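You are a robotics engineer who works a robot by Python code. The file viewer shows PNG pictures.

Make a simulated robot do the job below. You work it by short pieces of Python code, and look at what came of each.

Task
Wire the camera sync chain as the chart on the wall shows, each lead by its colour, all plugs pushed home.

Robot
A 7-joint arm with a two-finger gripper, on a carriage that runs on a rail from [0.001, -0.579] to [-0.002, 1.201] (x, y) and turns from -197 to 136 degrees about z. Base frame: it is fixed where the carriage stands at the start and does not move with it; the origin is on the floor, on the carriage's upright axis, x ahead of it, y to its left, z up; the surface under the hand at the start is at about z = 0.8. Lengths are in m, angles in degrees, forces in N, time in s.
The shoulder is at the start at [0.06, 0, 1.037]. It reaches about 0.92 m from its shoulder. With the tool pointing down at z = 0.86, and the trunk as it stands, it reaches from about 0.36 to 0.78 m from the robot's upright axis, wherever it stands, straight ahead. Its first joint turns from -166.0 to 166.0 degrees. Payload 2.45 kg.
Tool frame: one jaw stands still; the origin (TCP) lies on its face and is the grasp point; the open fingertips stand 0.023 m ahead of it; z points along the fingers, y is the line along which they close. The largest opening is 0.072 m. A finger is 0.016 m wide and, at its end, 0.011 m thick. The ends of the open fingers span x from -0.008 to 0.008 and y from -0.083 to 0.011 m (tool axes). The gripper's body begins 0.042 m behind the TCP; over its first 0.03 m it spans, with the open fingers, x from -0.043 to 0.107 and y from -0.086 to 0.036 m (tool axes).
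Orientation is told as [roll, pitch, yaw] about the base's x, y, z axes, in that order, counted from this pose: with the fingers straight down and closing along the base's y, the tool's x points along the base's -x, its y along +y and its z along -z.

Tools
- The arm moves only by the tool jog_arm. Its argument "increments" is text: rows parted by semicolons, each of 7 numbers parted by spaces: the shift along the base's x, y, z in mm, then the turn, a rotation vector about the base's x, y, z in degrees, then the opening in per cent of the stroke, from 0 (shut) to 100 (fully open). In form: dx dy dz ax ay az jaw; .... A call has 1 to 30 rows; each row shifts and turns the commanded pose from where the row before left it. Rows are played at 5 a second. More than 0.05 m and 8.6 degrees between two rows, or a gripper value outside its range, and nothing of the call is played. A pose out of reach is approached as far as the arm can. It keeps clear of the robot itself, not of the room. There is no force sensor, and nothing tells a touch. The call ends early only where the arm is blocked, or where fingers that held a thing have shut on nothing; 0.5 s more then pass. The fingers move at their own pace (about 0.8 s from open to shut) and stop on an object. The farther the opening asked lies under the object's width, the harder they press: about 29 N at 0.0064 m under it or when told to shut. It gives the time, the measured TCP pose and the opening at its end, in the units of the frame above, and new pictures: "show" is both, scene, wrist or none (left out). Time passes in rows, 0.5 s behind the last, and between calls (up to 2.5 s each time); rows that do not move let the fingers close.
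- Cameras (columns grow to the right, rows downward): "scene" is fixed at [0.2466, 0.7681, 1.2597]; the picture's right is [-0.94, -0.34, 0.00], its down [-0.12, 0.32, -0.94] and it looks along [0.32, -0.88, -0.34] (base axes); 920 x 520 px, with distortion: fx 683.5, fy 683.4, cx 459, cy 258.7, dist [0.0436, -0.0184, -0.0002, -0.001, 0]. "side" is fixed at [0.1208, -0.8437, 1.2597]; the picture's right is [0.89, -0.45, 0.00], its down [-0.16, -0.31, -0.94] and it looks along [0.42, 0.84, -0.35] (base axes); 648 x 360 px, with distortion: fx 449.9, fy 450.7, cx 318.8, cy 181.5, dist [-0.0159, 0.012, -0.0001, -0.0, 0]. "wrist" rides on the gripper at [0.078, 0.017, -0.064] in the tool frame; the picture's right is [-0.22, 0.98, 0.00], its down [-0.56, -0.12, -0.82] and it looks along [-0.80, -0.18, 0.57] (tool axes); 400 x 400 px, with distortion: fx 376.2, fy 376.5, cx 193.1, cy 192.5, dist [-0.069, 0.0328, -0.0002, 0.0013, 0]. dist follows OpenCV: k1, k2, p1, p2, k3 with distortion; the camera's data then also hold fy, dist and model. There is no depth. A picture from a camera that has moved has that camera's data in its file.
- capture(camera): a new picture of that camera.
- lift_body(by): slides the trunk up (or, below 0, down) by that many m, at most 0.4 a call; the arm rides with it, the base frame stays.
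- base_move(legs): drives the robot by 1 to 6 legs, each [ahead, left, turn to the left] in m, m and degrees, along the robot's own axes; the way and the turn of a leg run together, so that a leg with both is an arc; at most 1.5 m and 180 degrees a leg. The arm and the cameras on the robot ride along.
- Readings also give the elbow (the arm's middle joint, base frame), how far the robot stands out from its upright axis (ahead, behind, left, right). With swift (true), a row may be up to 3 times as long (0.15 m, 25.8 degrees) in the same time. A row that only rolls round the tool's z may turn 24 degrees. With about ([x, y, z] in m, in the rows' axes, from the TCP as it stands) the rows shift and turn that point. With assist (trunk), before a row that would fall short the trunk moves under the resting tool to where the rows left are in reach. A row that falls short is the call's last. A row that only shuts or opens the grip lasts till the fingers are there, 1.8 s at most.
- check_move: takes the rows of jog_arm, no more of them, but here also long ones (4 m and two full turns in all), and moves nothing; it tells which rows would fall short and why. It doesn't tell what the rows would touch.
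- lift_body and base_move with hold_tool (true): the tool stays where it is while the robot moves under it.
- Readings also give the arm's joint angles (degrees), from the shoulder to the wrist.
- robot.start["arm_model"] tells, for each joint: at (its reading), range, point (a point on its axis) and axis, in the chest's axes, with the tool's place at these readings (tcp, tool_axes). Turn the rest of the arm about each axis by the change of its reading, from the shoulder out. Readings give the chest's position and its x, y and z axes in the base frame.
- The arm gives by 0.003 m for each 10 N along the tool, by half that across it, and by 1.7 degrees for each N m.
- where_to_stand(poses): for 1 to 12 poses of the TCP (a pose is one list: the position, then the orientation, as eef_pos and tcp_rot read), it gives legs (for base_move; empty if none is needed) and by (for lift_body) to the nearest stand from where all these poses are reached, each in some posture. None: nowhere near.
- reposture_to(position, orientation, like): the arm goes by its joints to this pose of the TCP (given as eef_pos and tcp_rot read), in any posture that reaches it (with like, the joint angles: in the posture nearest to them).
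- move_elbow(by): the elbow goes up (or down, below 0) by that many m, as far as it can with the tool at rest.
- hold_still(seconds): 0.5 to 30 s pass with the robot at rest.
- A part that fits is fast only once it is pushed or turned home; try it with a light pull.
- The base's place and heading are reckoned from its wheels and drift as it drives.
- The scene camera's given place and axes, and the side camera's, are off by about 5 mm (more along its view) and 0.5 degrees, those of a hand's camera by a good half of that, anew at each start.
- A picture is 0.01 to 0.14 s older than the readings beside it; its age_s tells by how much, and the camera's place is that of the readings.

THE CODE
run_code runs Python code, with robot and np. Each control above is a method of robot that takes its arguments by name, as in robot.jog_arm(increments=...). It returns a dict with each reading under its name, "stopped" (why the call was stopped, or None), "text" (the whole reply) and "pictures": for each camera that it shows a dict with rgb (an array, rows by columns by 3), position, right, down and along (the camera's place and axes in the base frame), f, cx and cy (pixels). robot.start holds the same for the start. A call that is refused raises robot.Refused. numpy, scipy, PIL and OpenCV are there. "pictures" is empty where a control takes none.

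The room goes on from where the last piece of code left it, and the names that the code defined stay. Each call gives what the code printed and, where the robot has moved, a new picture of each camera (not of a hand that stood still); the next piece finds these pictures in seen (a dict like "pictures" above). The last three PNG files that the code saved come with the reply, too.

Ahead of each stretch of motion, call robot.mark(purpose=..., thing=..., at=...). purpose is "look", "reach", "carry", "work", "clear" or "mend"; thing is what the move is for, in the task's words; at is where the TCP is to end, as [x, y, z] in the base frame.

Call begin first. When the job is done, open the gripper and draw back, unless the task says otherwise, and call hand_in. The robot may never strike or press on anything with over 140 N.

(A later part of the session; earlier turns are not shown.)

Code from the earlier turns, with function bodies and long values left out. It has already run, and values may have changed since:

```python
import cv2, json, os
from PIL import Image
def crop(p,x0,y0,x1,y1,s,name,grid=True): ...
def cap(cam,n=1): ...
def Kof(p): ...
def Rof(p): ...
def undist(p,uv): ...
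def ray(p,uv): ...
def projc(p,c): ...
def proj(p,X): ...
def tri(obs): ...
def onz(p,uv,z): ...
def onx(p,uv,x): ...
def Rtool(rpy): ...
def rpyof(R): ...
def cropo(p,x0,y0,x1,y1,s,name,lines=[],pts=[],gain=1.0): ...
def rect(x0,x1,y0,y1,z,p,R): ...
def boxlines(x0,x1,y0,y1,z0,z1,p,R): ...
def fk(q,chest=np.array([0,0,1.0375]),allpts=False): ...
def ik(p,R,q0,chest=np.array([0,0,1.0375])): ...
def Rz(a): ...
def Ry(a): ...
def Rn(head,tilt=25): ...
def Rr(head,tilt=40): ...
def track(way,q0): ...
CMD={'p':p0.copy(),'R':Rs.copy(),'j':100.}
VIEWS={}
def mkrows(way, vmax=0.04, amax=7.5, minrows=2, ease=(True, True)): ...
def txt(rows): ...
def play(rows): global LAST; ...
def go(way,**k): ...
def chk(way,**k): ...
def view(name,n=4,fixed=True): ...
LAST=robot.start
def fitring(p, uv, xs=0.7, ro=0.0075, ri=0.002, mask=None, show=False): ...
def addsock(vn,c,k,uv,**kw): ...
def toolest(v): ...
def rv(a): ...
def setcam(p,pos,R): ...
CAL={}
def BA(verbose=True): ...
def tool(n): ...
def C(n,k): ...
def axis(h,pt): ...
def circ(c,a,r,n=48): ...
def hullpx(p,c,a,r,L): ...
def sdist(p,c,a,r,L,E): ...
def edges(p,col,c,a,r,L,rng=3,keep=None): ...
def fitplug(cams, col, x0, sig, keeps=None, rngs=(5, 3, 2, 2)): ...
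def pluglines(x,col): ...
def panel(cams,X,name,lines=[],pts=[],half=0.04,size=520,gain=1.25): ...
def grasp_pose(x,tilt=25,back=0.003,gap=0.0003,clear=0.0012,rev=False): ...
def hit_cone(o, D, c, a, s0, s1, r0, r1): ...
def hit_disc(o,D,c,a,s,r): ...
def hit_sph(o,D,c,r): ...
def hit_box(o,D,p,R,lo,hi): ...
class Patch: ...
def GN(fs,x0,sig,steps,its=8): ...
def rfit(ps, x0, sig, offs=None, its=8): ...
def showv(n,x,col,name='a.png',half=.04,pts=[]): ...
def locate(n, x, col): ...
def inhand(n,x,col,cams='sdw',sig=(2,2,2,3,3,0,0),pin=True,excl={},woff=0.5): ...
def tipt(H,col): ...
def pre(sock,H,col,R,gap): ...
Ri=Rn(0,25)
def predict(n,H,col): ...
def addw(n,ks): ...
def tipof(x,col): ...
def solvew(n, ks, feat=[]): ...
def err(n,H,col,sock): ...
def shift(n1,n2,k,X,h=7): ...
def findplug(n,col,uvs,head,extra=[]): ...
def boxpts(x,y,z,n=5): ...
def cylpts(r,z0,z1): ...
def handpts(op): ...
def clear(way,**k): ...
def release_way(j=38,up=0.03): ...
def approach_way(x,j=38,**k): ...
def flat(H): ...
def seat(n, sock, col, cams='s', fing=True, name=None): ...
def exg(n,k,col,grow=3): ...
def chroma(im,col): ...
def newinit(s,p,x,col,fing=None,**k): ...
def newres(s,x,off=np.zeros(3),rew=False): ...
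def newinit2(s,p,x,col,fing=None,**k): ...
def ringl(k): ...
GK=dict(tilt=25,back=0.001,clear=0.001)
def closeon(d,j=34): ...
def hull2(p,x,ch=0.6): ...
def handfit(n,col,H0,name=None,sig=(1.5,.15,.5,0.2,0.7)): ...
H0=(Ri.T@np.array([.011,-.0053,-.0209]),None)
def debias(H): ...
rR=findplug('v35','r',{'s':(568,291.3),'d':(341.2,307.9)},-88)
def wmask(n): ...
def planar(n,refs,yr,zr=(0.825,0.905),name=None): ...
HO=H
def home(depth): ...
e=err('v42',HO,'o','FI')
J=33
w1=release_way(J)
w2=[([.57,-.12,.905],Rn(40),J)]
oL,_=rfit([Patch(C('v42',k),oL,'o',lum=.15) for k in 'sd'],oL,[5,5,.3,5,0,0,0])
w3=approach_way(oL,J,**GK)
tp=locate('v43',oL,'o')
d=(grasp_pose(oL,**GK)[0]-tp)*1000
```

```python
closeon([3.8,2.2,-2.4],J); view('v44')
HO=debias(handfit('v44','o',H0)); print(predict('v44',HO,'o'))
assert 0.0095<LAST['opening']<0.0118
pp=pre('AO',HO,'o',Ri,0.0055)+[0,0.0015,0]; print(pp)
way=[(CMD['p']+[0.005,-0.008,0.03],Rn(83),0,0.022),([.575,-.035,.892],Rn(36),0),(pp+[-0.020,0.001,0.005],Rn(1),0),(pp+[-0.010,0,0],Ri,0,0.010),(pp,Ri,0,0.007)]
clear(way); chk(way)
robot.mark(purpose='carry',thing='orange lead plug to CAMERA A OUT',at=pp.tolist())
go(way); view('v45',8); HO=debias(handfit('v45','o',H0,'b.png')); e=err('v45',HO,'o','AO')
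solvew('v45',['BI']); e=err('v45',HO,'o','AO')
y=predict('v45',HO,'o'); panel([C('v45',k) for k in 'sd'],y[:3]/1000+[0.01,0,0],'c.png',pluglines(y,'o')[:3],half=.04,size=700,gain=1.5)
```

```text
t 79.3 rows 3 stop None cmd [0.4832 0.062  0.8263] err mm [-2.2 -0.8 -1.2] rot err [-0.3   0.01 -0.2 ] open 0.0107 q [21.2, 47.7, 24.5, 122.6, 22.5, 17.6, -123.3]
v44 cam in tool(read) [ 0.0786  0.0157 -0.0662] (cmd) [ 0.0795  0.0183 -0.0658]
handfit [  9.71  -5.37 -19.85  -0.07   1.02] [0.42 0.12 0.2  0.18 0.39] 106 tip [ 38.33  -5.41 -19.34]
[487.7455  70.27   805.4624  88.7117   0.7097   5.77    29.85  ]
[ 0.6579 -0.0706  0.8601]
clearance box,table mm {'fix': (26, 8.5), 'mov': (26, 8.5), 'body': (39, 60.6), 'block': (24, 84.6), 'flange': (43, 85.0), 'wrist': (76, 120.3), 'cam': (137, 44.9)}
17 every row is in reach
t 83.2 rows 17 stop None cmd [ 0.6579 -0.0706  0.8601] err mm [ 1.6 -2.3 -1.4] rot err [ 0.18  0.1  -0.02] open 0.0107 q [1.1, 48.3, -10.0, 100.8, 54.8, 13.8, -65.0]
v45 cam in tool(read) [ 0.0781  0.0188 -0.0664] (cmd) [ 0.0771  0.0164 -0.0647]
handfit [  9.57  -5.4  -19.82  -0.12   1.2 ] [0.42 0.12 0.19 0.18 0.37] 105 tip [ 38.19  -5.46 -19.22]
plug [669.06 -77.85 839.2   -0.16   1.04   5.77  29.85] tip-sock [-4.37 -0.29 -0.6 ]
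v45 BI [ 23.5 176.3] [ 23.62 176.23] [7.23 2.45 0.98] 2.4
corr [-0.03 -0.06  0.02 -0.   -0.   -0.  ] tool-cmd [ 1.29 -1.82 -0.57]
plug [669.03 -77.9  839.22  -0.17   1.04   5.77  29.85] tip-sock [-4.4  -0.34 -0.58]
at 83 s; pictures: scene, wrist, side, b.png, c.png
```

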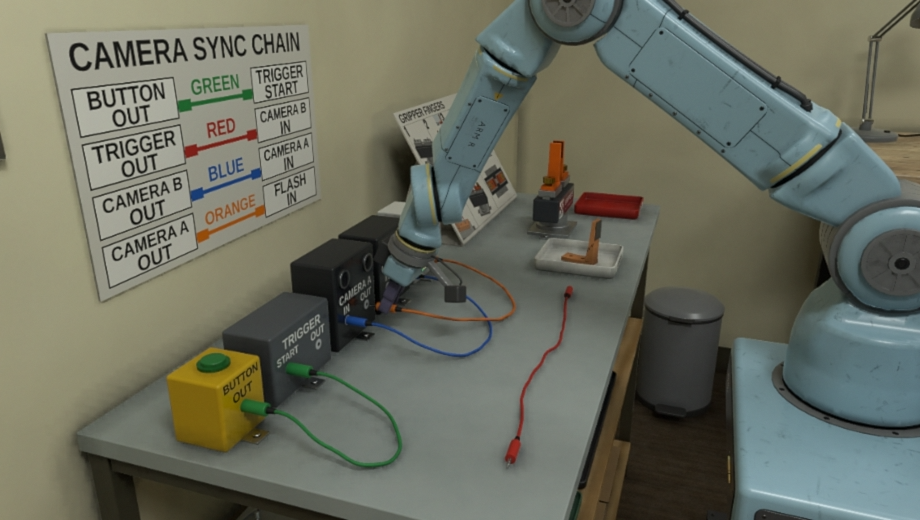

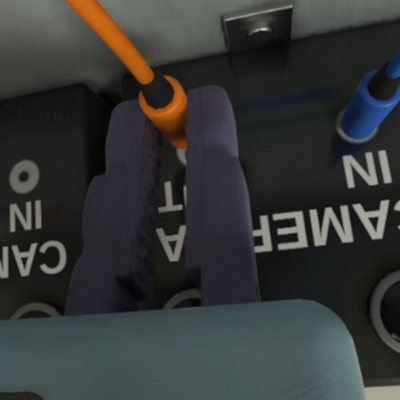

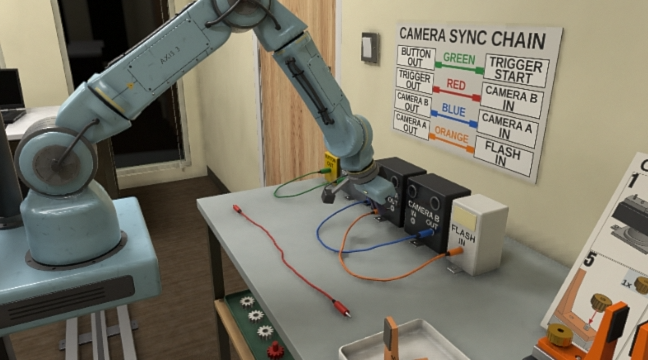

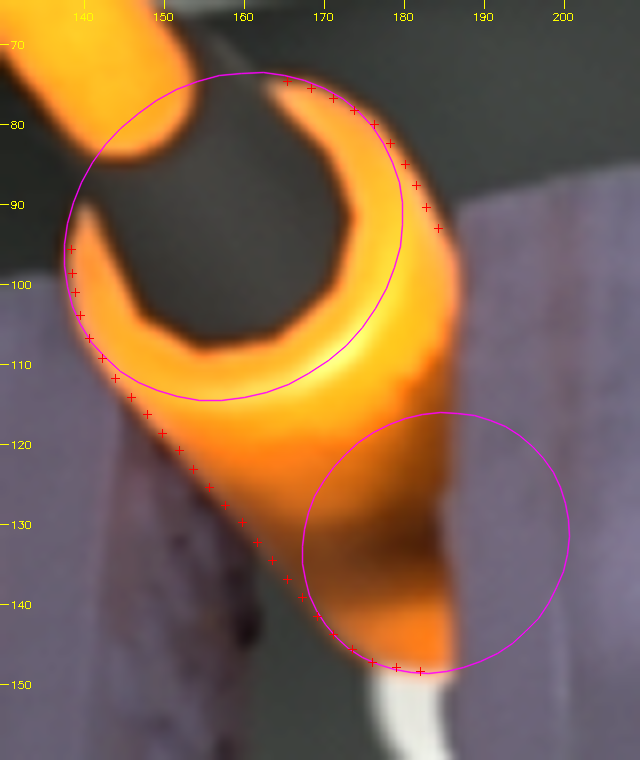

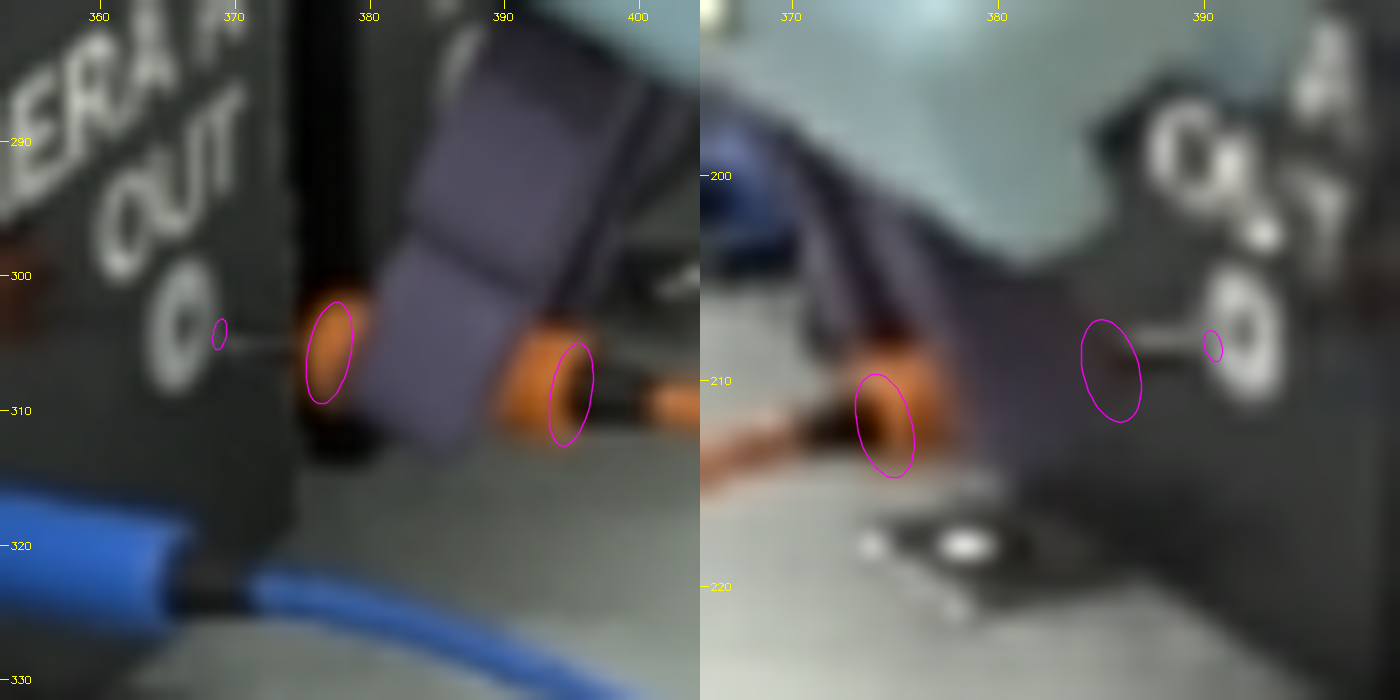

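```python
robot.mark(purpose='work',thing='orange lead plug into CAMERA A OUT',at=(CMD['p']+[0.019,0,0]).tolist())
play([[3,0.3,0.5,0,0,0,0],[3,0,0,0,0,0,0],[3.5,0,0,0,0,0,0]]); view('v46'); planar('v46',['v45'],(-.085,-.005),(0.85,0.888)); e=err('v46',debias(handfit('v46','o',H0)),'o','AO')
if e[0]>3.8 and np.hypot(e[1],e[2])<1.0:
    home(e[0]); view('v47',8); planar('v47',['v45'],(-.085,-.005),(0.85,0.888)); e=err('v47',debias(handfit('v47','o',H0)),'o','AO')
    seat('v47','AO','o','s',name='a.png')
    Image.fromarray(np.hstack([cv2.resize(np.clip(VIEWS[n]['w']['rgbf'][115:175,150:200]*g,0,255).astype(np.uint8),None,fx=10,fy=10,interpolation=cv2.INTER_CUBIC) for n,g in[('v34',2),('v47',2)]])).save('b.png')
```

```text
t 84.2 rows 3 stop None cmd [ 0.6674 -0.0703  0.8606] err mm [-0.7 -2.5 -0.2] rot err [ 0.18  0.1  -0.12] open 0.0107 q [-0.4, 49.2, -12.2, 98.8, 53.3, 16.0, -63.4]
v46 cam in tool(read) [ 0.0782  0.0175 -0.0638] (cmd) [ 0.0788  0.0151 -0.0642]
v45 corr [ 0.2   0.32 -0.06 -0.02 -0.   -0.  ] sd [0.17 0.05 0.06] ncc 0.999 26949
tool-cmd [-0.02 -2.19 -0.62]
handfit [  9.68  -5.42 -19.84  -0.08   0.64] [0.42 0.12 0.19 0.18 0.37] 105 tip [ 38.31  -5.46 -19.53]
plug [677.31 -78.01 839.64  -0.2    0.43   5.77  29.85] tip-sock [ 3.87 -0.46 -0.47]
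t 85.2 rows 4 stop None cmd [ 0.6825 -0.0703  0.8606] err mm [-3.5 -2.7 -0.9] rot err [ 0.28  1.   -0.28] open 0.0107 q [-2.6, 50.8, -15.6, 95.7, 50.5, 20.0, -60.8]
v47 cam in tool(read) [ 0.0783  0.0163 -0.0651] (cmd) [ 0.0805  0.0139 -0.0672]
v45 corr [ 0.03  0.58  0.04 -0.03 -0.   -0.  ] sd [0.18 0.05 0.05] ncc 0.998 24555
tool-cmd [-4.1  -2.22 -0.28]
handfit [  9.64  -5.39 -19.88  -0.03   0.72] [0.42 0.12 0.2  0.18 0.39] 105 tip [ 38.27  -5.4  -19.52]
plug [687.94 -77.98 839.81  -0.26  -0.23   5.77  29.85] tip-sock [14.51 -0.46 -0.63]
rfit [685.97 -77.73 840.47   0.     0.73   5.77  29.85] sd [0.26 0.17 0.17 0.   0.6  0.   0.  ] offs []
AO s gap mm 1.16
at 85 s; pictures: scene, wrist, side, a.png, b.png
```

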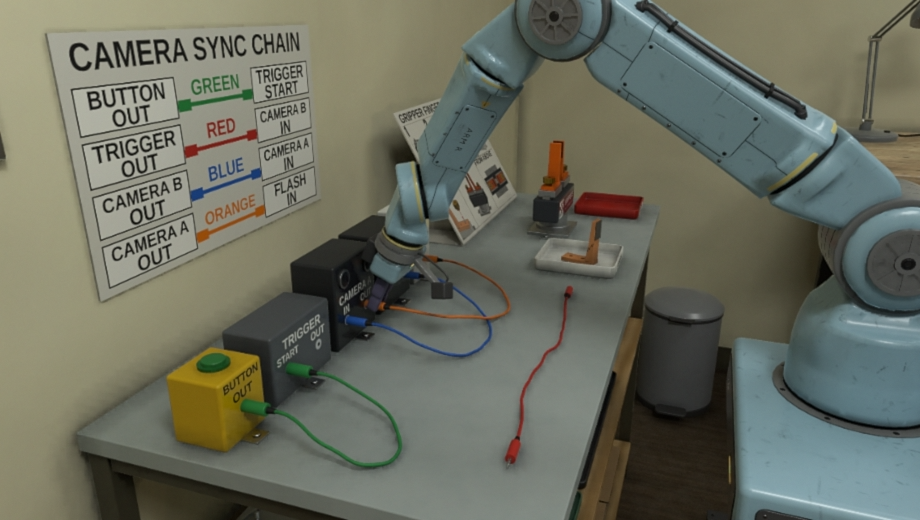

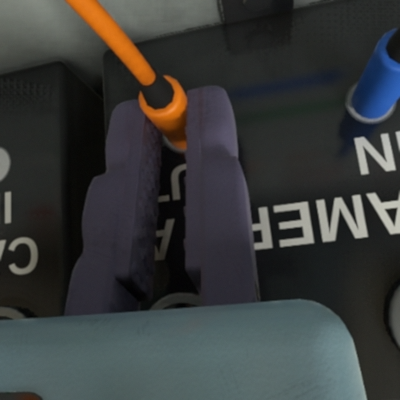

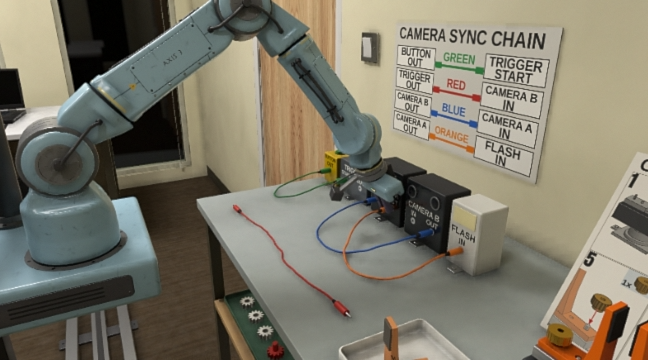

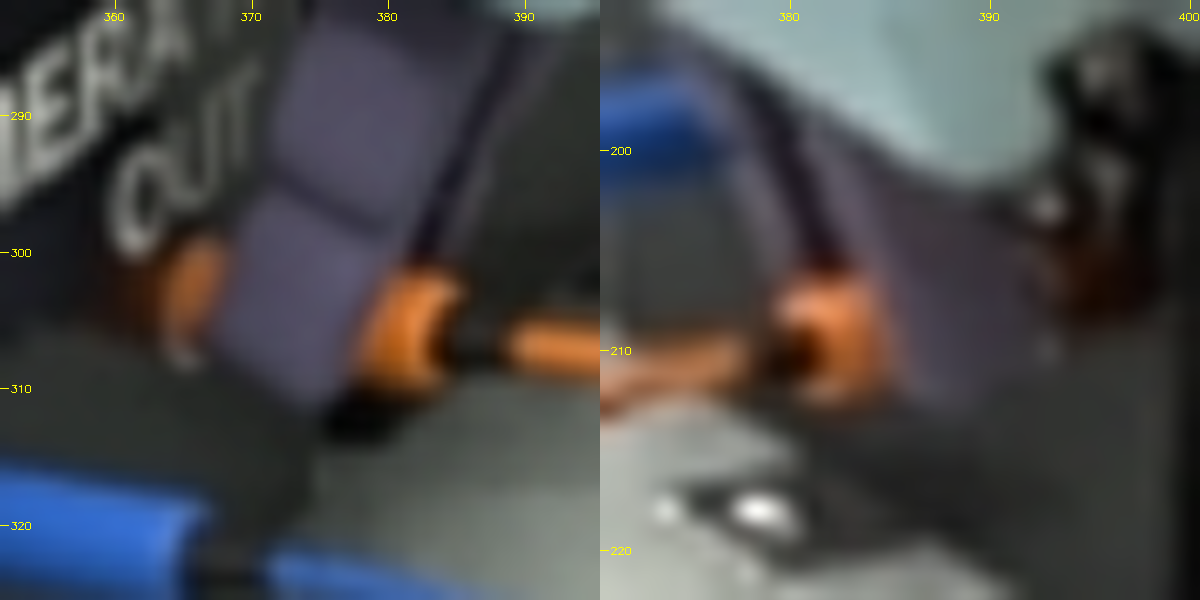

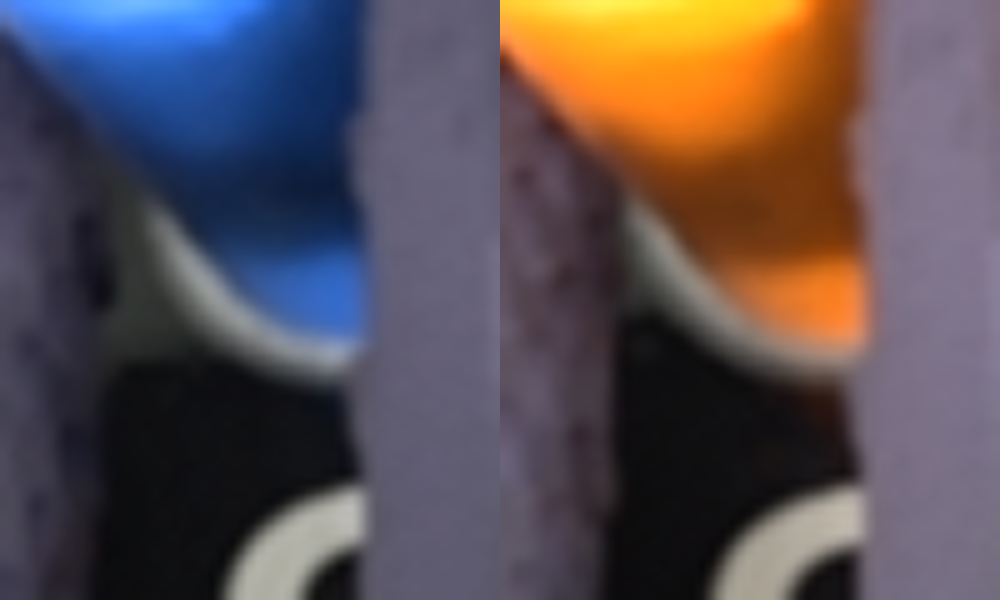

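```python
robot.mark(purpose='work',thing='light pull on orange plug in CAMERA A OUT',at=(CMD['p']-[0.0057,0,0]).tolist())
play([[-3,0,0,0,0,0,0],[-2.7,0,0,0,0,0,0]]); view('v48',8); planar('v48',['v45'],(-.085,-.005),(0.85,0.888)); e=err('v48',HO,'o','AO')
sh=shift('v47','v48','s',CAL['P']['AO']-[0.036,0,0],4); print(sh,shift('v47','v48','d',CAL['P']['AO']-[0.036,0,0],4))
rR,_=rfit([Patch(C('v48',k),rR,'r',lum=.15) for k in 'sd'],rR,[5,5,.3,5,0,0,0]); rR[2]=806.25
if sh[0]>-0.5:
    w1=release_way(J); w2=[([.545,-.19,.90],Rn(-43),J)]; w3=approach_way(rR,J,**GK)
    w3=[(w[0]+[0,0.002,0],)+w[1:] for w in w3]
    clear(w1+w2+w3); chk(w1+w2+w3)
    robot.mark(purpose='clear',thing='orange plug in CAMERA A OUT',at=w1[1][0].tolist())
    play([[0,0,0,0,0,0,J]])
    go(w1,ease=(True,False)); view('v48b')
    robot.mark(purpose='reach',thing='red lead, right plug',at=grasp_pose(rR,**GK)[0].tolist())
    go(w2+w3,ease=(False,True)); view('v49')
    tp=locate('v49',rR,'r'); d=(grasp_pose(rR,**GK)[0]-tp)*1000; print('to go',d)
    showv('v49',rR,'r'); seat('v49','AO','o',fing=False,name='b.png'); crop(np.clip(VIEWS['v48b']['w']['rgbf']*1.5,0,255).astype(np.uint8),100,0,400,150,4,'c.png')
```

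```text
t 86.1 rows 2 stop None cmd [ 0.6768 -0.0703  0.8606] err mm [ 2.  -2.8 -1.3] rot err [ 0.18  0.2  -0.02] open 0.0107 q [-2.3, 50.5, -15.2, 96.5, 53.7, 18.8, -63.8]
v48 cam in tool(read) [ 0.0779  0.0176 -0.0663] (cmd) [ 0.0763  0.0147 -0.0646]
v45 corr [-0.19  0.56 -0.7  -0.01  0.    0.  ] sd [0.18 0.05 0.05] ncc 0.998 24607
tool-cmd [ 1.39 -2.3  -0.62]
plug [687.93 -78.09 839.66  -0.17   0.97   5.77  29.85] tip-sock [14.5  -0.53 -0.17]
(-0.01, array([-0.02,  0.21])) (0.11, array([0.07, 0.11]))
rfit [ 436.36 -309.71  805.51  -86.13    0.      5.77   29.85] sd [0.11 0.18 0.13 0.33 0.   0.   0.  ] offs []
clearance box,table mm {'fix': (7, 4.0), 'mov': (7, 4.0), 'body': (20, 56.1), 'block': (6, 80.2), 'flange': (26, 80.6), 'wrist': (66, 115.9), 'cam': (118, 40.4)}
18 every row is in reach
t 86.6 rows 1 stop None cmd [ 0.6768 -0.0703  0.8606] err mm [-0.4 -1.8  0.8] rot err [ 0.18  0.2  -0.02] open 0.0245 q [-2.4, 50.3, -15.1, 96.7, 53.8, 18.7, -63.8]
t 87.9 rows 4 stop None cmd [ 0.6603 -0.0673  0.8906] err mm [ 0.1 -2.6 -1.4] rot err [ 0.18  0.2  -0.02] open 0.0245 q [-3.6, 45.8, -16.4, 100.7, 52.1, 19.5, -62.9]
v48b cam in tool(read) [ 0.0789  0.0186 -0.0643] (cmd) [ 0.0791  0.0159 -0.0633]
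t 91.3 rows 15 stop None cmd [ 0.4457 -0.297   0.8287] err mm [-0.6 -3.3 -1.4] rot err [ 0.01 -0.18  0.11] open 0.0245 q [-1.4, 55.4, -43.0, 118.8, 78.0, 14.1, -20.1]
v49 cam in tool(read) [ 0.0784  0.0172 -0.0644] (cmd) [ 0.076   0.0161 -0.0618]
rfit [ 435.41 -309.75  806.09  -86.13    0.      5.77   29.85] sd [0.03 0.12 0.06 0.   0.   0.   0.  ] offs []
tool [ 0.446  -0.3     0.8272] minus cmd [ 0.2917 -3.0178 -1.4839]
to go [-4.2826  0.7476 -1.5161]
rfit [686.55 -77.72 840.76   0.     0.14   5.77  29.85] sd [0.14 0.18 0.11 0.   0.25 0.   0.  ] offs []
AO s gap mm 0.58
at 91 s; pictures: scene, wrist, side, a.png, b.png, c.png
```

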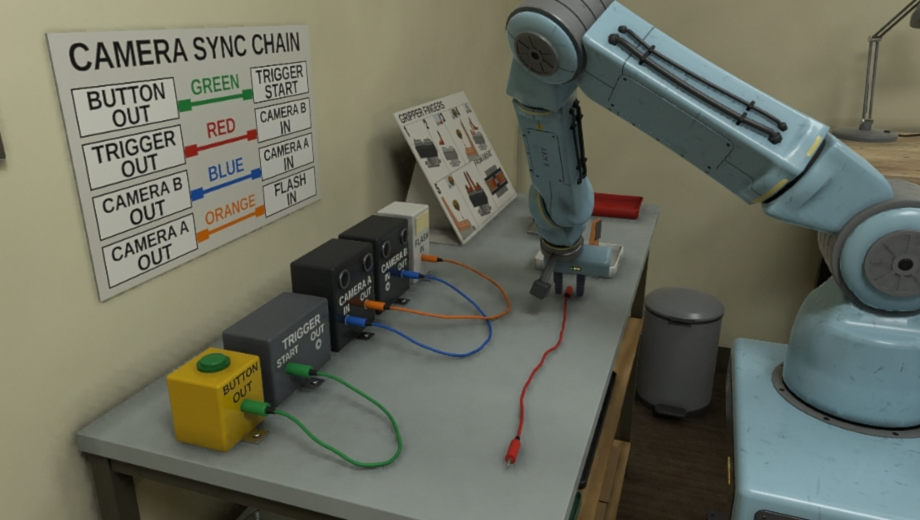

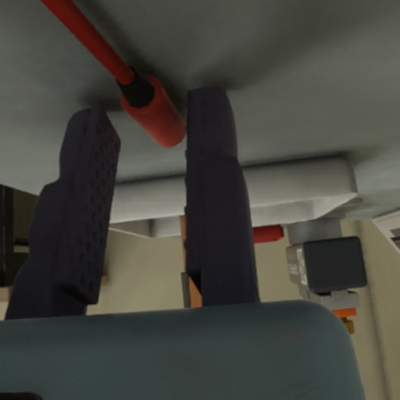

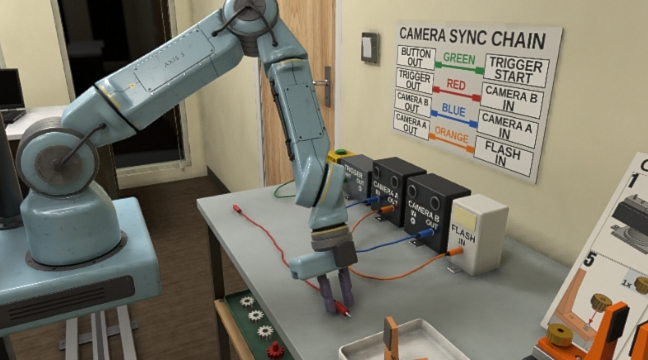

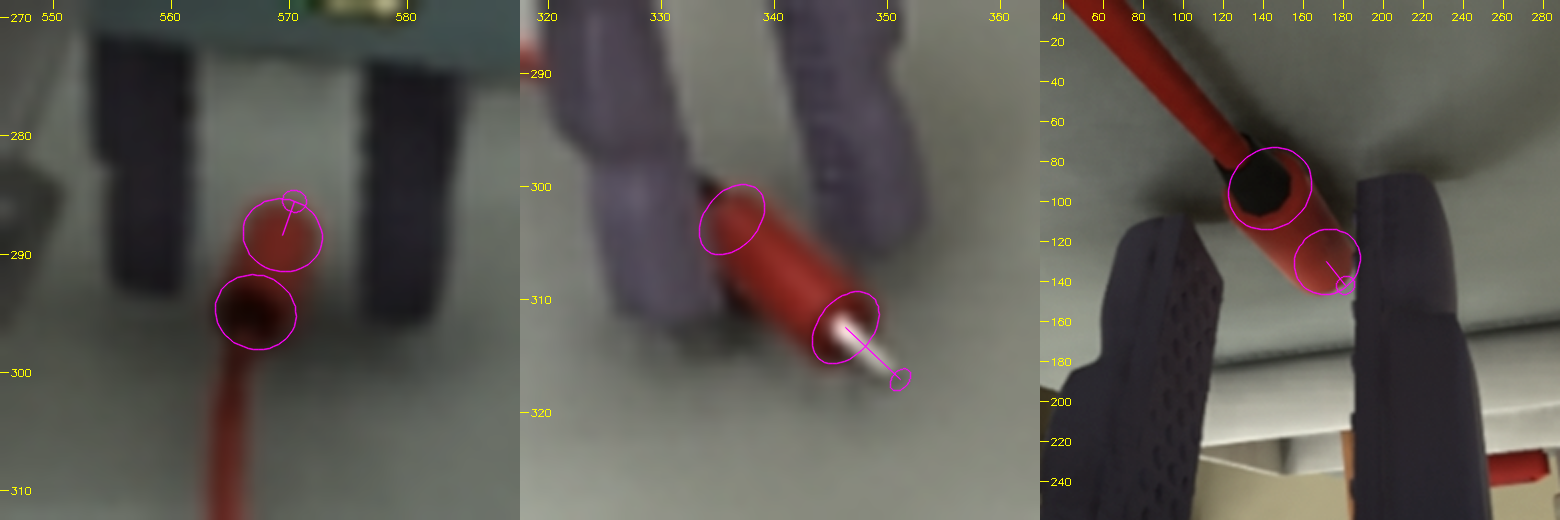

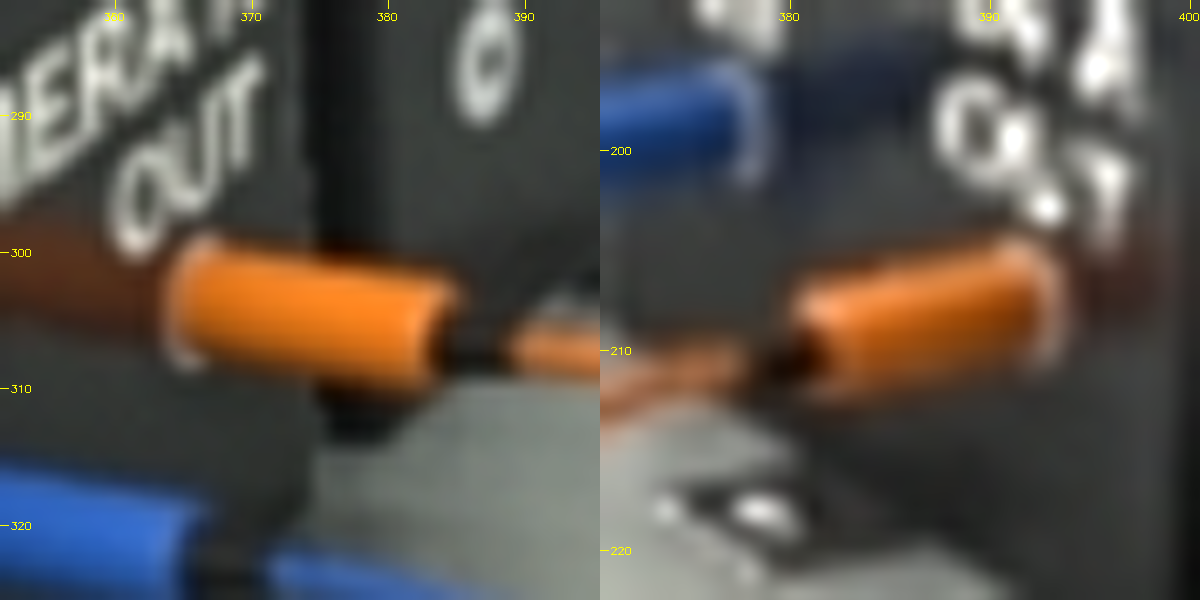

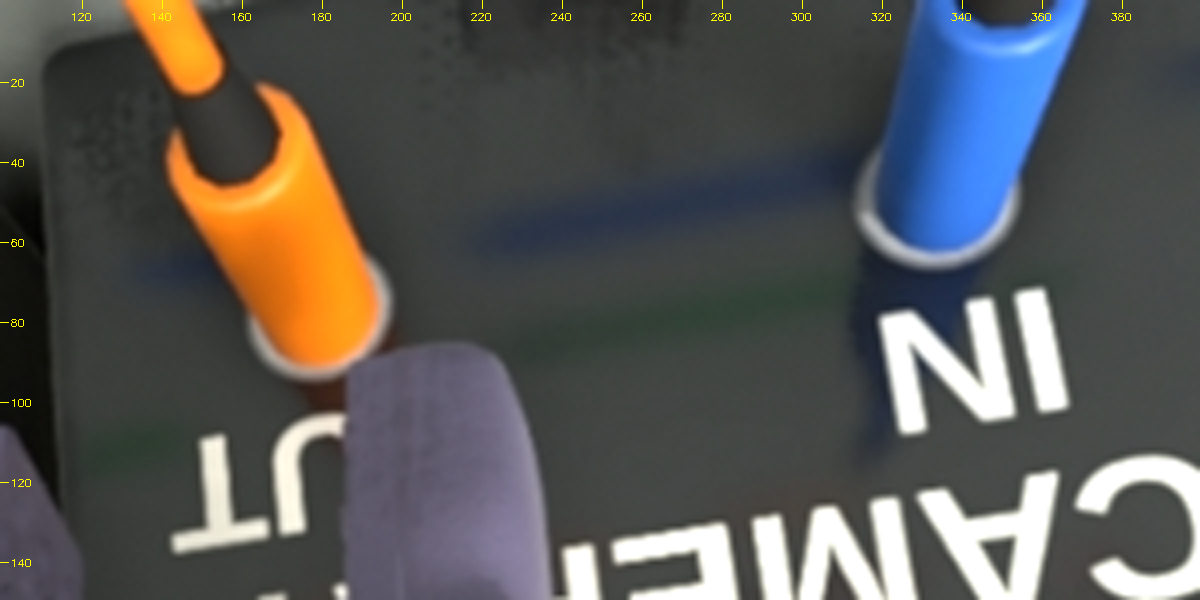

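```python
closeon([-4.2,0.9,-1.4],J); view('v50')
HR=debias(handfit('v50','r',H0)); print(predict('v50',HR,'r'))
assert 0.0095<LAST['opening']<0.0118
pp=pre('BI',HR,'r',Ri,0.0055)+[0,0.0018,0.0003]; print(pp)
way=[(CMD['p']+[0.004,0.008,0.035],Rn(-81),0,0.022),([.555,-.205,.897],Rn(-36),0),(pp+[-0.020,-0.001,0.005],Rn(-1),0),(pp+[-0.010,0,0],Ri,0,0.010),(pp,Ri,0,0.007)]
clear(way); chk(way)
robot.mark(purpose='carry',thing='red lead plug to CAMERA B IN',at=pp.tolist())
go(way); view('v51',8); HR=debias(handfit('v51','r',H0,'b.png')); e=err('v51',HR,'r','BI')
planar('v51',['v30','v45','v1'],(-.20,-.126),(0.85,0.888),'a.png'); e=err('v51',HR,'r','BI')
y=predict('v51',HR,'r'); panel([C('v51',k) for k in 'sd'],y[:3]/1000+[0.01,0,0],'c.png',pluglines(y,'r')[:3],half=.04,size=700,gain=1.5)
```

```text
t 92.5 rows 3 stop None cmd [ 0.4415 -0.2961  0.8273] err mm [ 0.3 -1.2 -0.7] rot err [ 0.01 -0.09  0.07] open 0.0105 q [-0.4, 54.5, -41.5, 119.8, 81.1, 12.3, -22.9]
v50 cam in tool(read) [ 0.0767  0.0157 -0.064 ] (cmd) [ 0.0759  0.0158 -0.0628]
handfit [ 10.87  -5.27 -20.18  -0.12   0.69] [0.43 0.12 0.19 0.18 0.36] 100 tip [ 39.49  -5.33 -19.83]
[ 436.0807 -309.6585  805.9341  -86.2664    0.6555    5.77     29.85  ]
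[ 0.6569 -0.1453  0.8609]
clearance box,table mm {'fix': (27, 9.6), 'mov': (27, 9.6), 'body': (40, 61.8), 'block': (25, 85.8), 'flange': (44, 86.2), 'wrist': (77, 121.5), 'cam': (138, 46.0)}
17 every row is in reach
t 96.1 rows 17 stop None cmd [ 0.6569 -0.1453  0.8609] err mm [ 1.7 -3.3  0.4] rot err [ 0.18  0.3  -0.32] open 0.0102 q [7.5, 49.7, -12.6, 97.5, 55.6, 20.2, -74.6]
v51 cam in tool(read) [ 0.0789  0.0175 -0.0646] (cmd) [ 0.0768  0.0147 -0.0647]
handfit [ 10.84  -5.17 -20.12  -0.16   0.79] [0.42 0.12 0.19 0.18 0.37] 99 tip [ 39.46  -5.25 -19.73]
plug [ 669.54 -153.89  840.9    -0.48    0.52    5.77   29.85] tip-sock [-4.07 -1.58  0.83]
v30 corr [-0.08  0.44 -0.5   0.    0.    0.  ] sd [0.48 0.14 0.11] ncc 0.993 3681
v45 corr [ 0.15 -0.75 -0.26 -0.01  0.   -0.01] sd [0.49 0.23 0.21] ncc 0.516 806
v1 corr [-0.06  0.38 -0.51  0.01 -0.    0.  ] sd [0.45 0.13 0.09] ncc 0.965 8139
tool-cmd [ 1.59 -3.27  0.2 ]
plug [ 669.54 -153.87  840.48   -0.48    0.52    5.77   29.85] tip-sock [-4.06 -1.55  0.41]
at 96 s; pictures: scene, wrist, side, b.png, a.png, c.png
```

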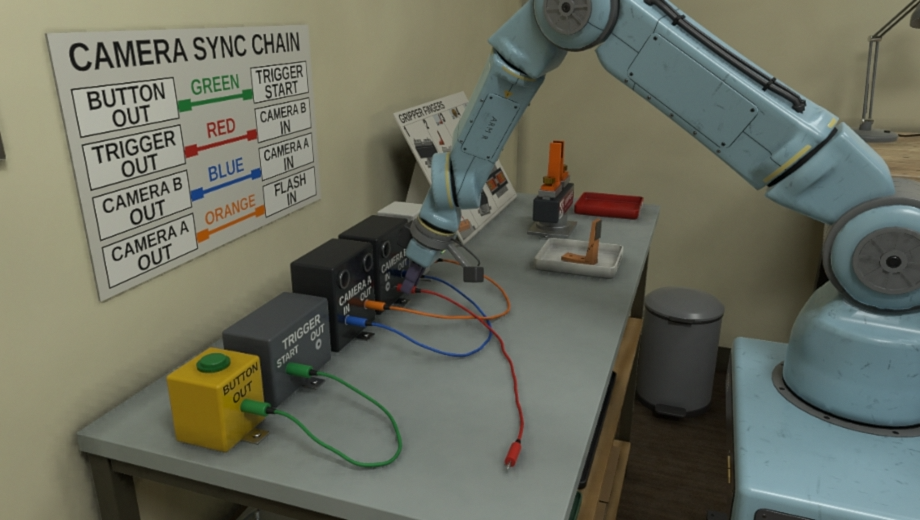

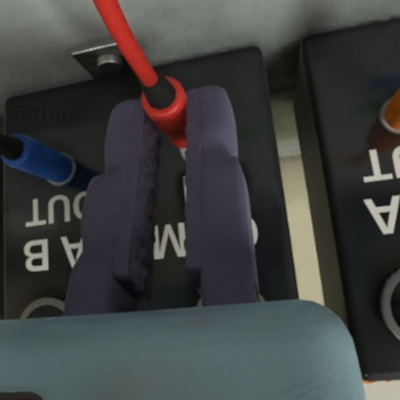

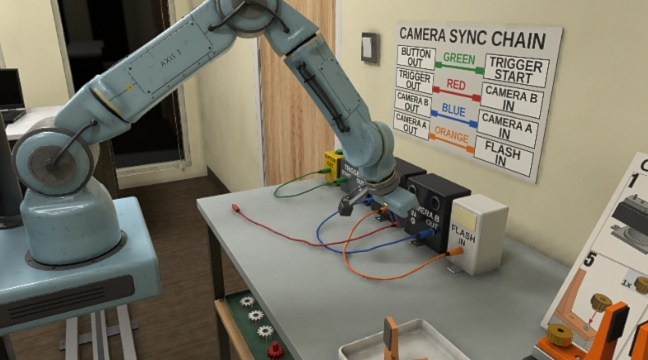

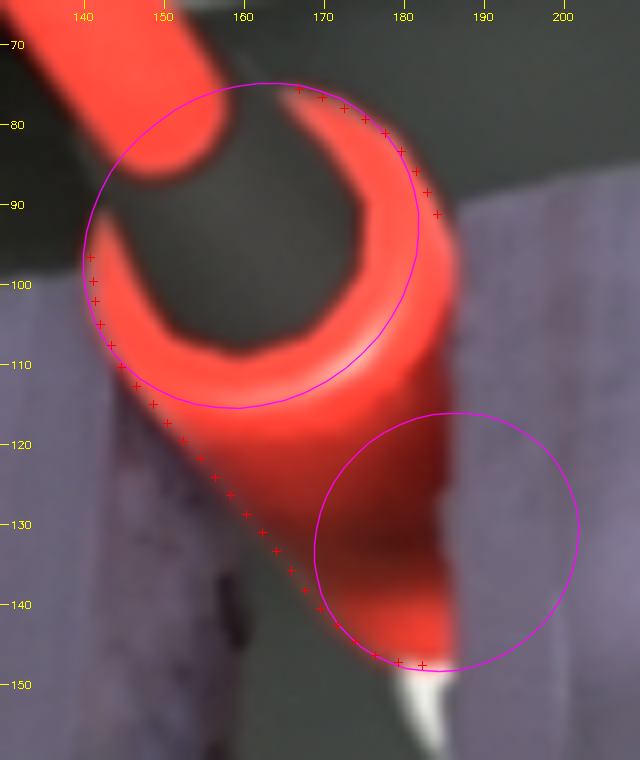

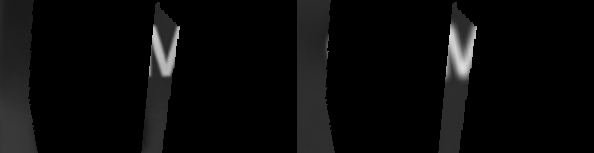

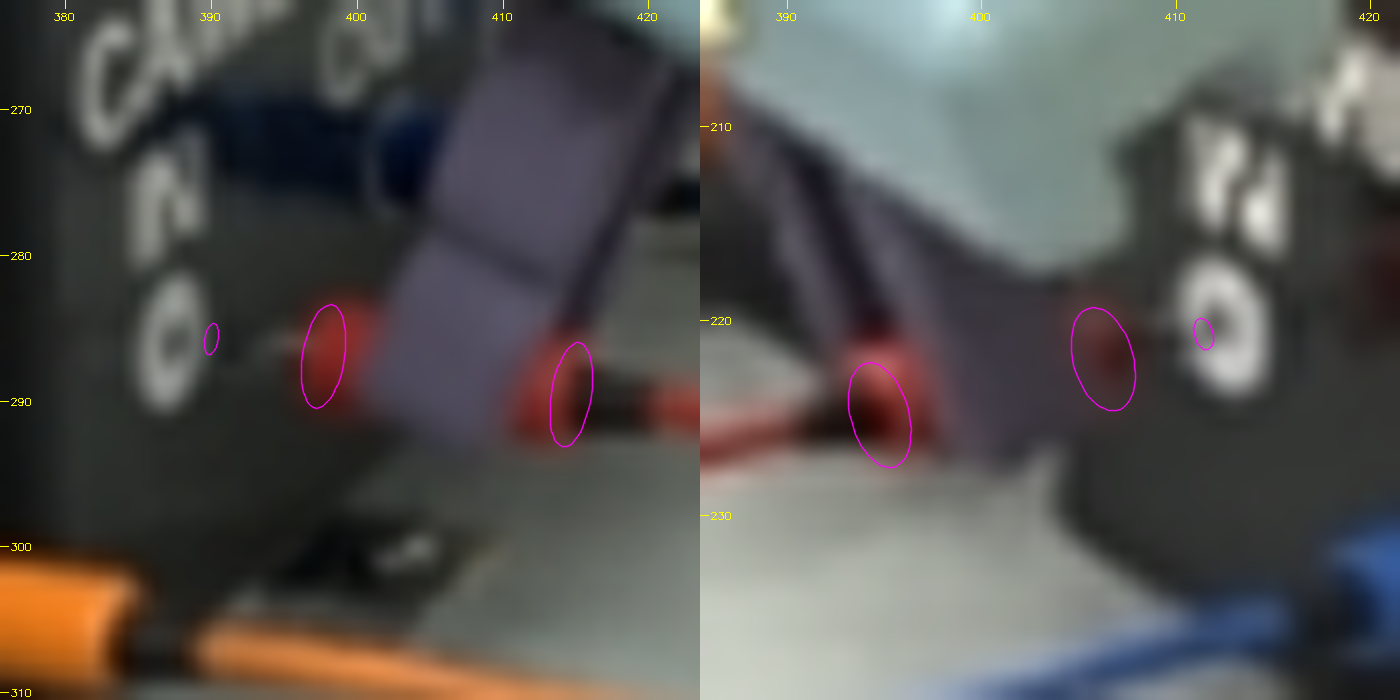

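```python
planar('v51',['v30','v1'],(-.232,-.126),(0.85,0.888)); e=err('v51',HR,'r','BI')
robot.mark(purpose='work',thing='red lead plug into CAMERA B IN',at=(CMD['p']+[0.019,0.001,0]).tolist())
YR=((-.236,-.06),(0.85,0.888))
play([[2.6,-e[1]*.95,-e[2]*.6,0,0,0.2,0],[3,0,0,0,0,0,0],[3.8,0,0,0,0,0,0]]); view('v52'); planar('v52',['v51'],*YR); e=err('v52',debias(handfit('v52','r',H0)),'r','BI')
if e[0]>3.2 and np.hypot(e[1],e[2])<1.0:
    home(e[0]); view('v53',8); planar('v53',['v51'],*YR); e=err('v53',debias(handfit('v53','r',H0)),'r','BI')
    seat('v53','BI','r','s',name='a.png')
    Image.fromarray(np.hstack([cv2.resize(np.clip(VIEWS[n]['w']['rgbf'][115:175,150:200]*g,0,255).astype(np.uint8),None,fx=10,fy=10,interpolation=cv2.INTER_CUBIC) for n,g in[('v34',2),('v53',2)]])).save('b.png')
```

```text
v30 corr [-0.93  0.68 -0.38 -0.01  0.   -0.02] sd [0.19 0.09 0.09] ncc 0.986 7728
v1 corr [-0.06  0.38 -0.51  0.01 -0.    0.  ] sd [0.45 0.13 0.09] ncc 0.965 8139
tool-cmd [ 1.09 -2.76  0.18]
plug [ 669.04 -153.36  840.45   -0.49    0.52    5.77   29.85] tip-sock [-4.56 -1.05  0.39]
t 97.0 rows 3 stop None cmd [ 0.6663 -0.1443  0.8606] err mm [-0.2 -1.4  1.1] rot err [-0.   0.4 -0.2] open 0.0108 q [6.2, 50.6, -14.1, 95.6, 54.0, 21.9, -73.0]
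v52 cam in tool(read) [ 0.0792  0.0163 -0.0631] (cmd) [ 0.0785  0.0153 -0.0647]
v51 corr [-0.1  -0.46 -0.27 -0.02  0.   -0.  ] sd [0.05 0.05 0.04] ncc 0.997 41789
tool-cmd [ 0.04 -2.48  0.35]
handfit [ 11.37  -5.38 -20.42  -0.17   1.  ] [0.43 0.12 0.2  0.18 0.37] 100 tip [ 39.99  -5.47 -19.92]
plug [ 677.92 -152.28  840.08   -0.19    0.64    5.77   29.85] tip-sock [4.31 0.18 0.07]
t 98.1 rows 4 stop None cmd [ 0.6809 -0.1443  0.8606] err mm [-4.6 -2.7  0.5] rot err [ 0.09  0.8  -0.16] open 0.0108 q [4.6, 52.1, -16.5, 92.8, 51.5, 24.7, -70.3]
v53 cam in tool(read) [ 0.0776  0.0157 -0.0642] (cmd) [ 0.0806  0.0133 -0.0677]
v51 corr [ 0.29  0.46  0.55 -0.02 -0.01 -0.08] sd [0.06 0.04 0.04] ncc 0.984 34603
tool-cmd [-4.42 -2.55  0.62]
handfit [ 11.4   -5.36 -20.45  -0.1    0.94] [0.43 0.12 0.2  0.18 0.38] 99 tip [ 40.02  -5.41 -19.98]
plug [ 687.89 -152.33  840.22   -0.24    0.12    5.77   29.85] tip-sock [14.29  0.11 -0.05]
rfit [ 687.29 -152.56  840.39    0.      0.79    5.77   29.85] sd [0.3  0.18 0.19 0.   0.6  0.   0.  ] offs []
BI s gap mm 0.01
at 98 s; pictures: scene, wrist, side, a.png, b.png
```

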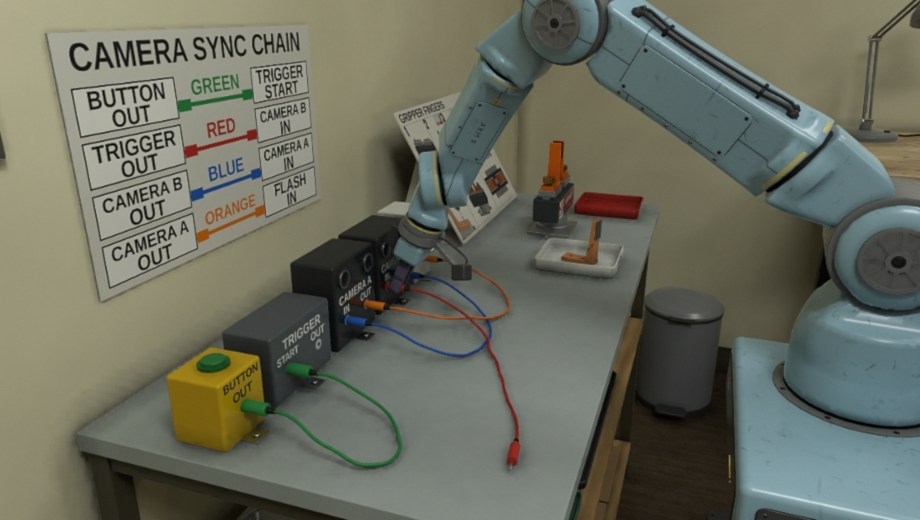

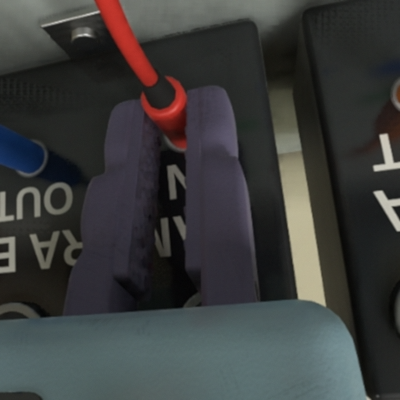

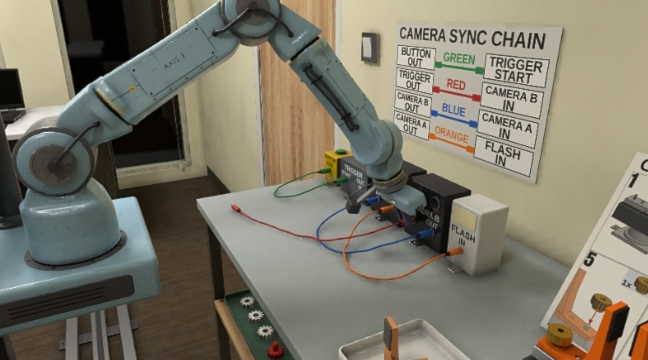

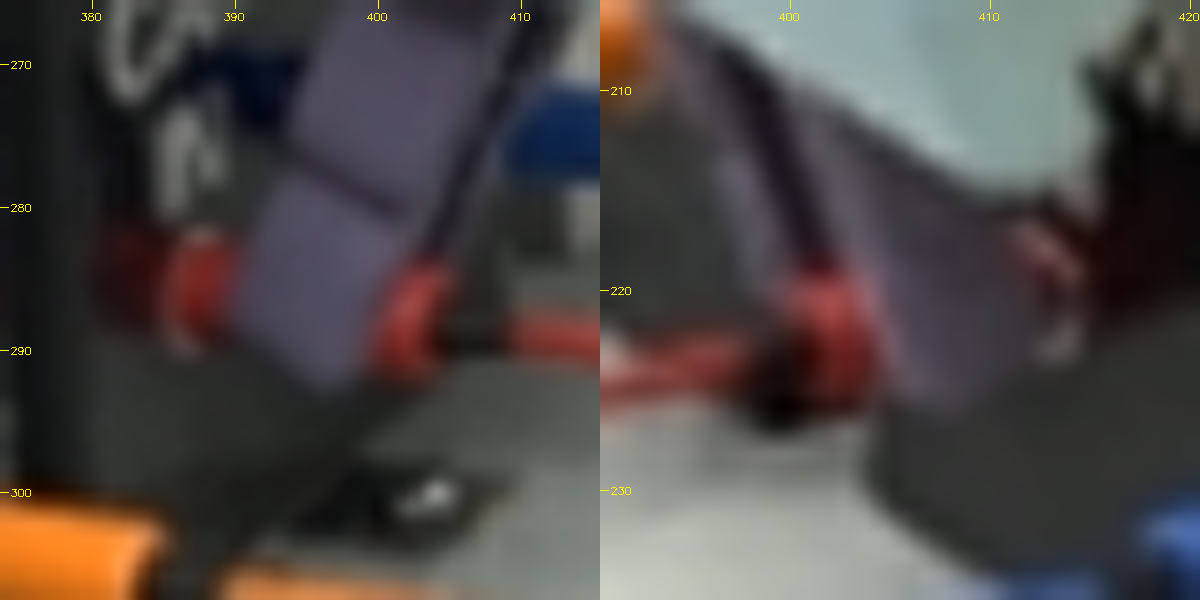

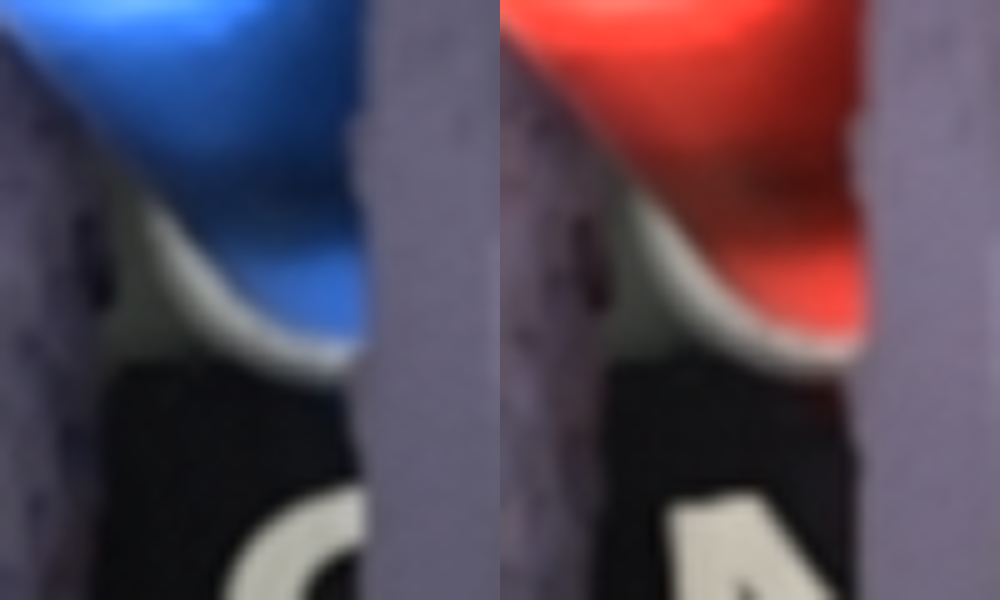

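```python
HR=debias(handfit('v53','r',H0))
robot.mark(purpose='work',thing='light pull on red plug in CAMERA B IN',at=(CMD['p']-[0.0059,0,0]).tolist())
play([[-3.1,0,0,0,0,0,0],[-2.8,0,0,0,0,0,0]]); view('v54',8); planar('v54',['v53'],*YR); e=err('v54',HR,'r','BI')
print(shift('v53','v54','s',CAL['P']['BI']-[0.036,0,0],4),shift('v53','v54','d',CAL['P']['BI']-[0.036,0,0],4))
rL=findplug('v54','r',{'s':(513.5,452),'d':(235.5,208)},98)
panel([C('v54',k) for k in 'sd'],rL[:3]/1000,'a.png',pluglines(rL,'r'),half=.06,size=600)
w1=release_way(J); w2=[([.53,.0,.905],Rn(46),J)]; w3=approach_way(rL,J,**GK); w3=[(w[0]+[0,0.002,0],)+w[1:] for w in w3]
clear(w1+w2+w3); chk(w1+w2+w3); track([w[:2] for w in w1+w2+w3],LAST['joint angles'])
```

```text
handfit [ 11.4   -5.36 -20.45  -0.1    0.94] [0.43 0.12 0.2  0.18 0.38] 99 tip [ 40.02  -5.41 -19.98]
t 98.7 rows 2 stop None cmd [ 0.675  -0.1443  0.8606] err mm [ 1.1 -2.8  0.2] rot err [-0.   0.3 -0.2] open 0.0108 q [5.3, 51.7, -15.4, 93.3, 52.4, 23.5, -71.3]
v54 cam in tool(read) [ 0.0788  0.017  -0.0639] (cmd) [ 0.0774  0.0146 -0.064 ]
v53 corr [ 0.33  0.15  0.21  0.03  0.01 -0.05] sd [0.05 0.04 0.04] ncc 0.999 44306
tool-cmd [ 1.3  -2.66  0.31]
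plug [ 687.93 -152.42  840.03   -0.06    0.67    5.77   29.85] tip-sock [14.33  0.1   0.04]
(-0.02, array([-0.01,  0.15])) (0.13, array([0.07, 0.05]))
rfit [403.36 159.2  805.78  98.21   0.     5.77  29.85] sd [0.06 0.17 0.12 0.15 0.   0.   0.  ] offs []
rfit [403.37 159.38 805.63  98.18   0.     5.77  29.85] sd [0.06 0.18 0.13 0.15 0.   0.   0.  ] offs []
clearance box,table mm {'fix': (9, 4.0), 'mov': (9, 4.0), 'body': (22, 56.1), 'block': (7, 80.2), 'flange': (28, 80.6), 'wrist': (67, 115.9), 'cam': (120, 40.4)}
19 every row is in reach
[ 0.674 -0.142  0.864] [  5.  51. -15.  94.  53.  23. -72.] 0.0 elbow [ 0.4  -0.04  1.26]
[ 0.659 -0.141  0.891] [  4.  47. -16.  98.  52.  24. -71.] 0.0 elbow [ 0.38 -0.04  1.29]
[0.53  0.    0.905] [  20.   35.   16.  123.   51.   16. -110.] 0.0 elbow [ 0.31 -0.08  1.35]
[0.396 0.138 0.854] [  15.   42.   31.  136.   38.    9. -132.] 0.0 elbow [ 0.35 -0.06  1.32]
[0.395 0.15  0.829] [  15.   47.   33.  135.   40.    3. -131.] 0.0 elbow [ 0.37 -0.06  1.29]
at 99 s; pictures: scene, wrist, side, a.png
```

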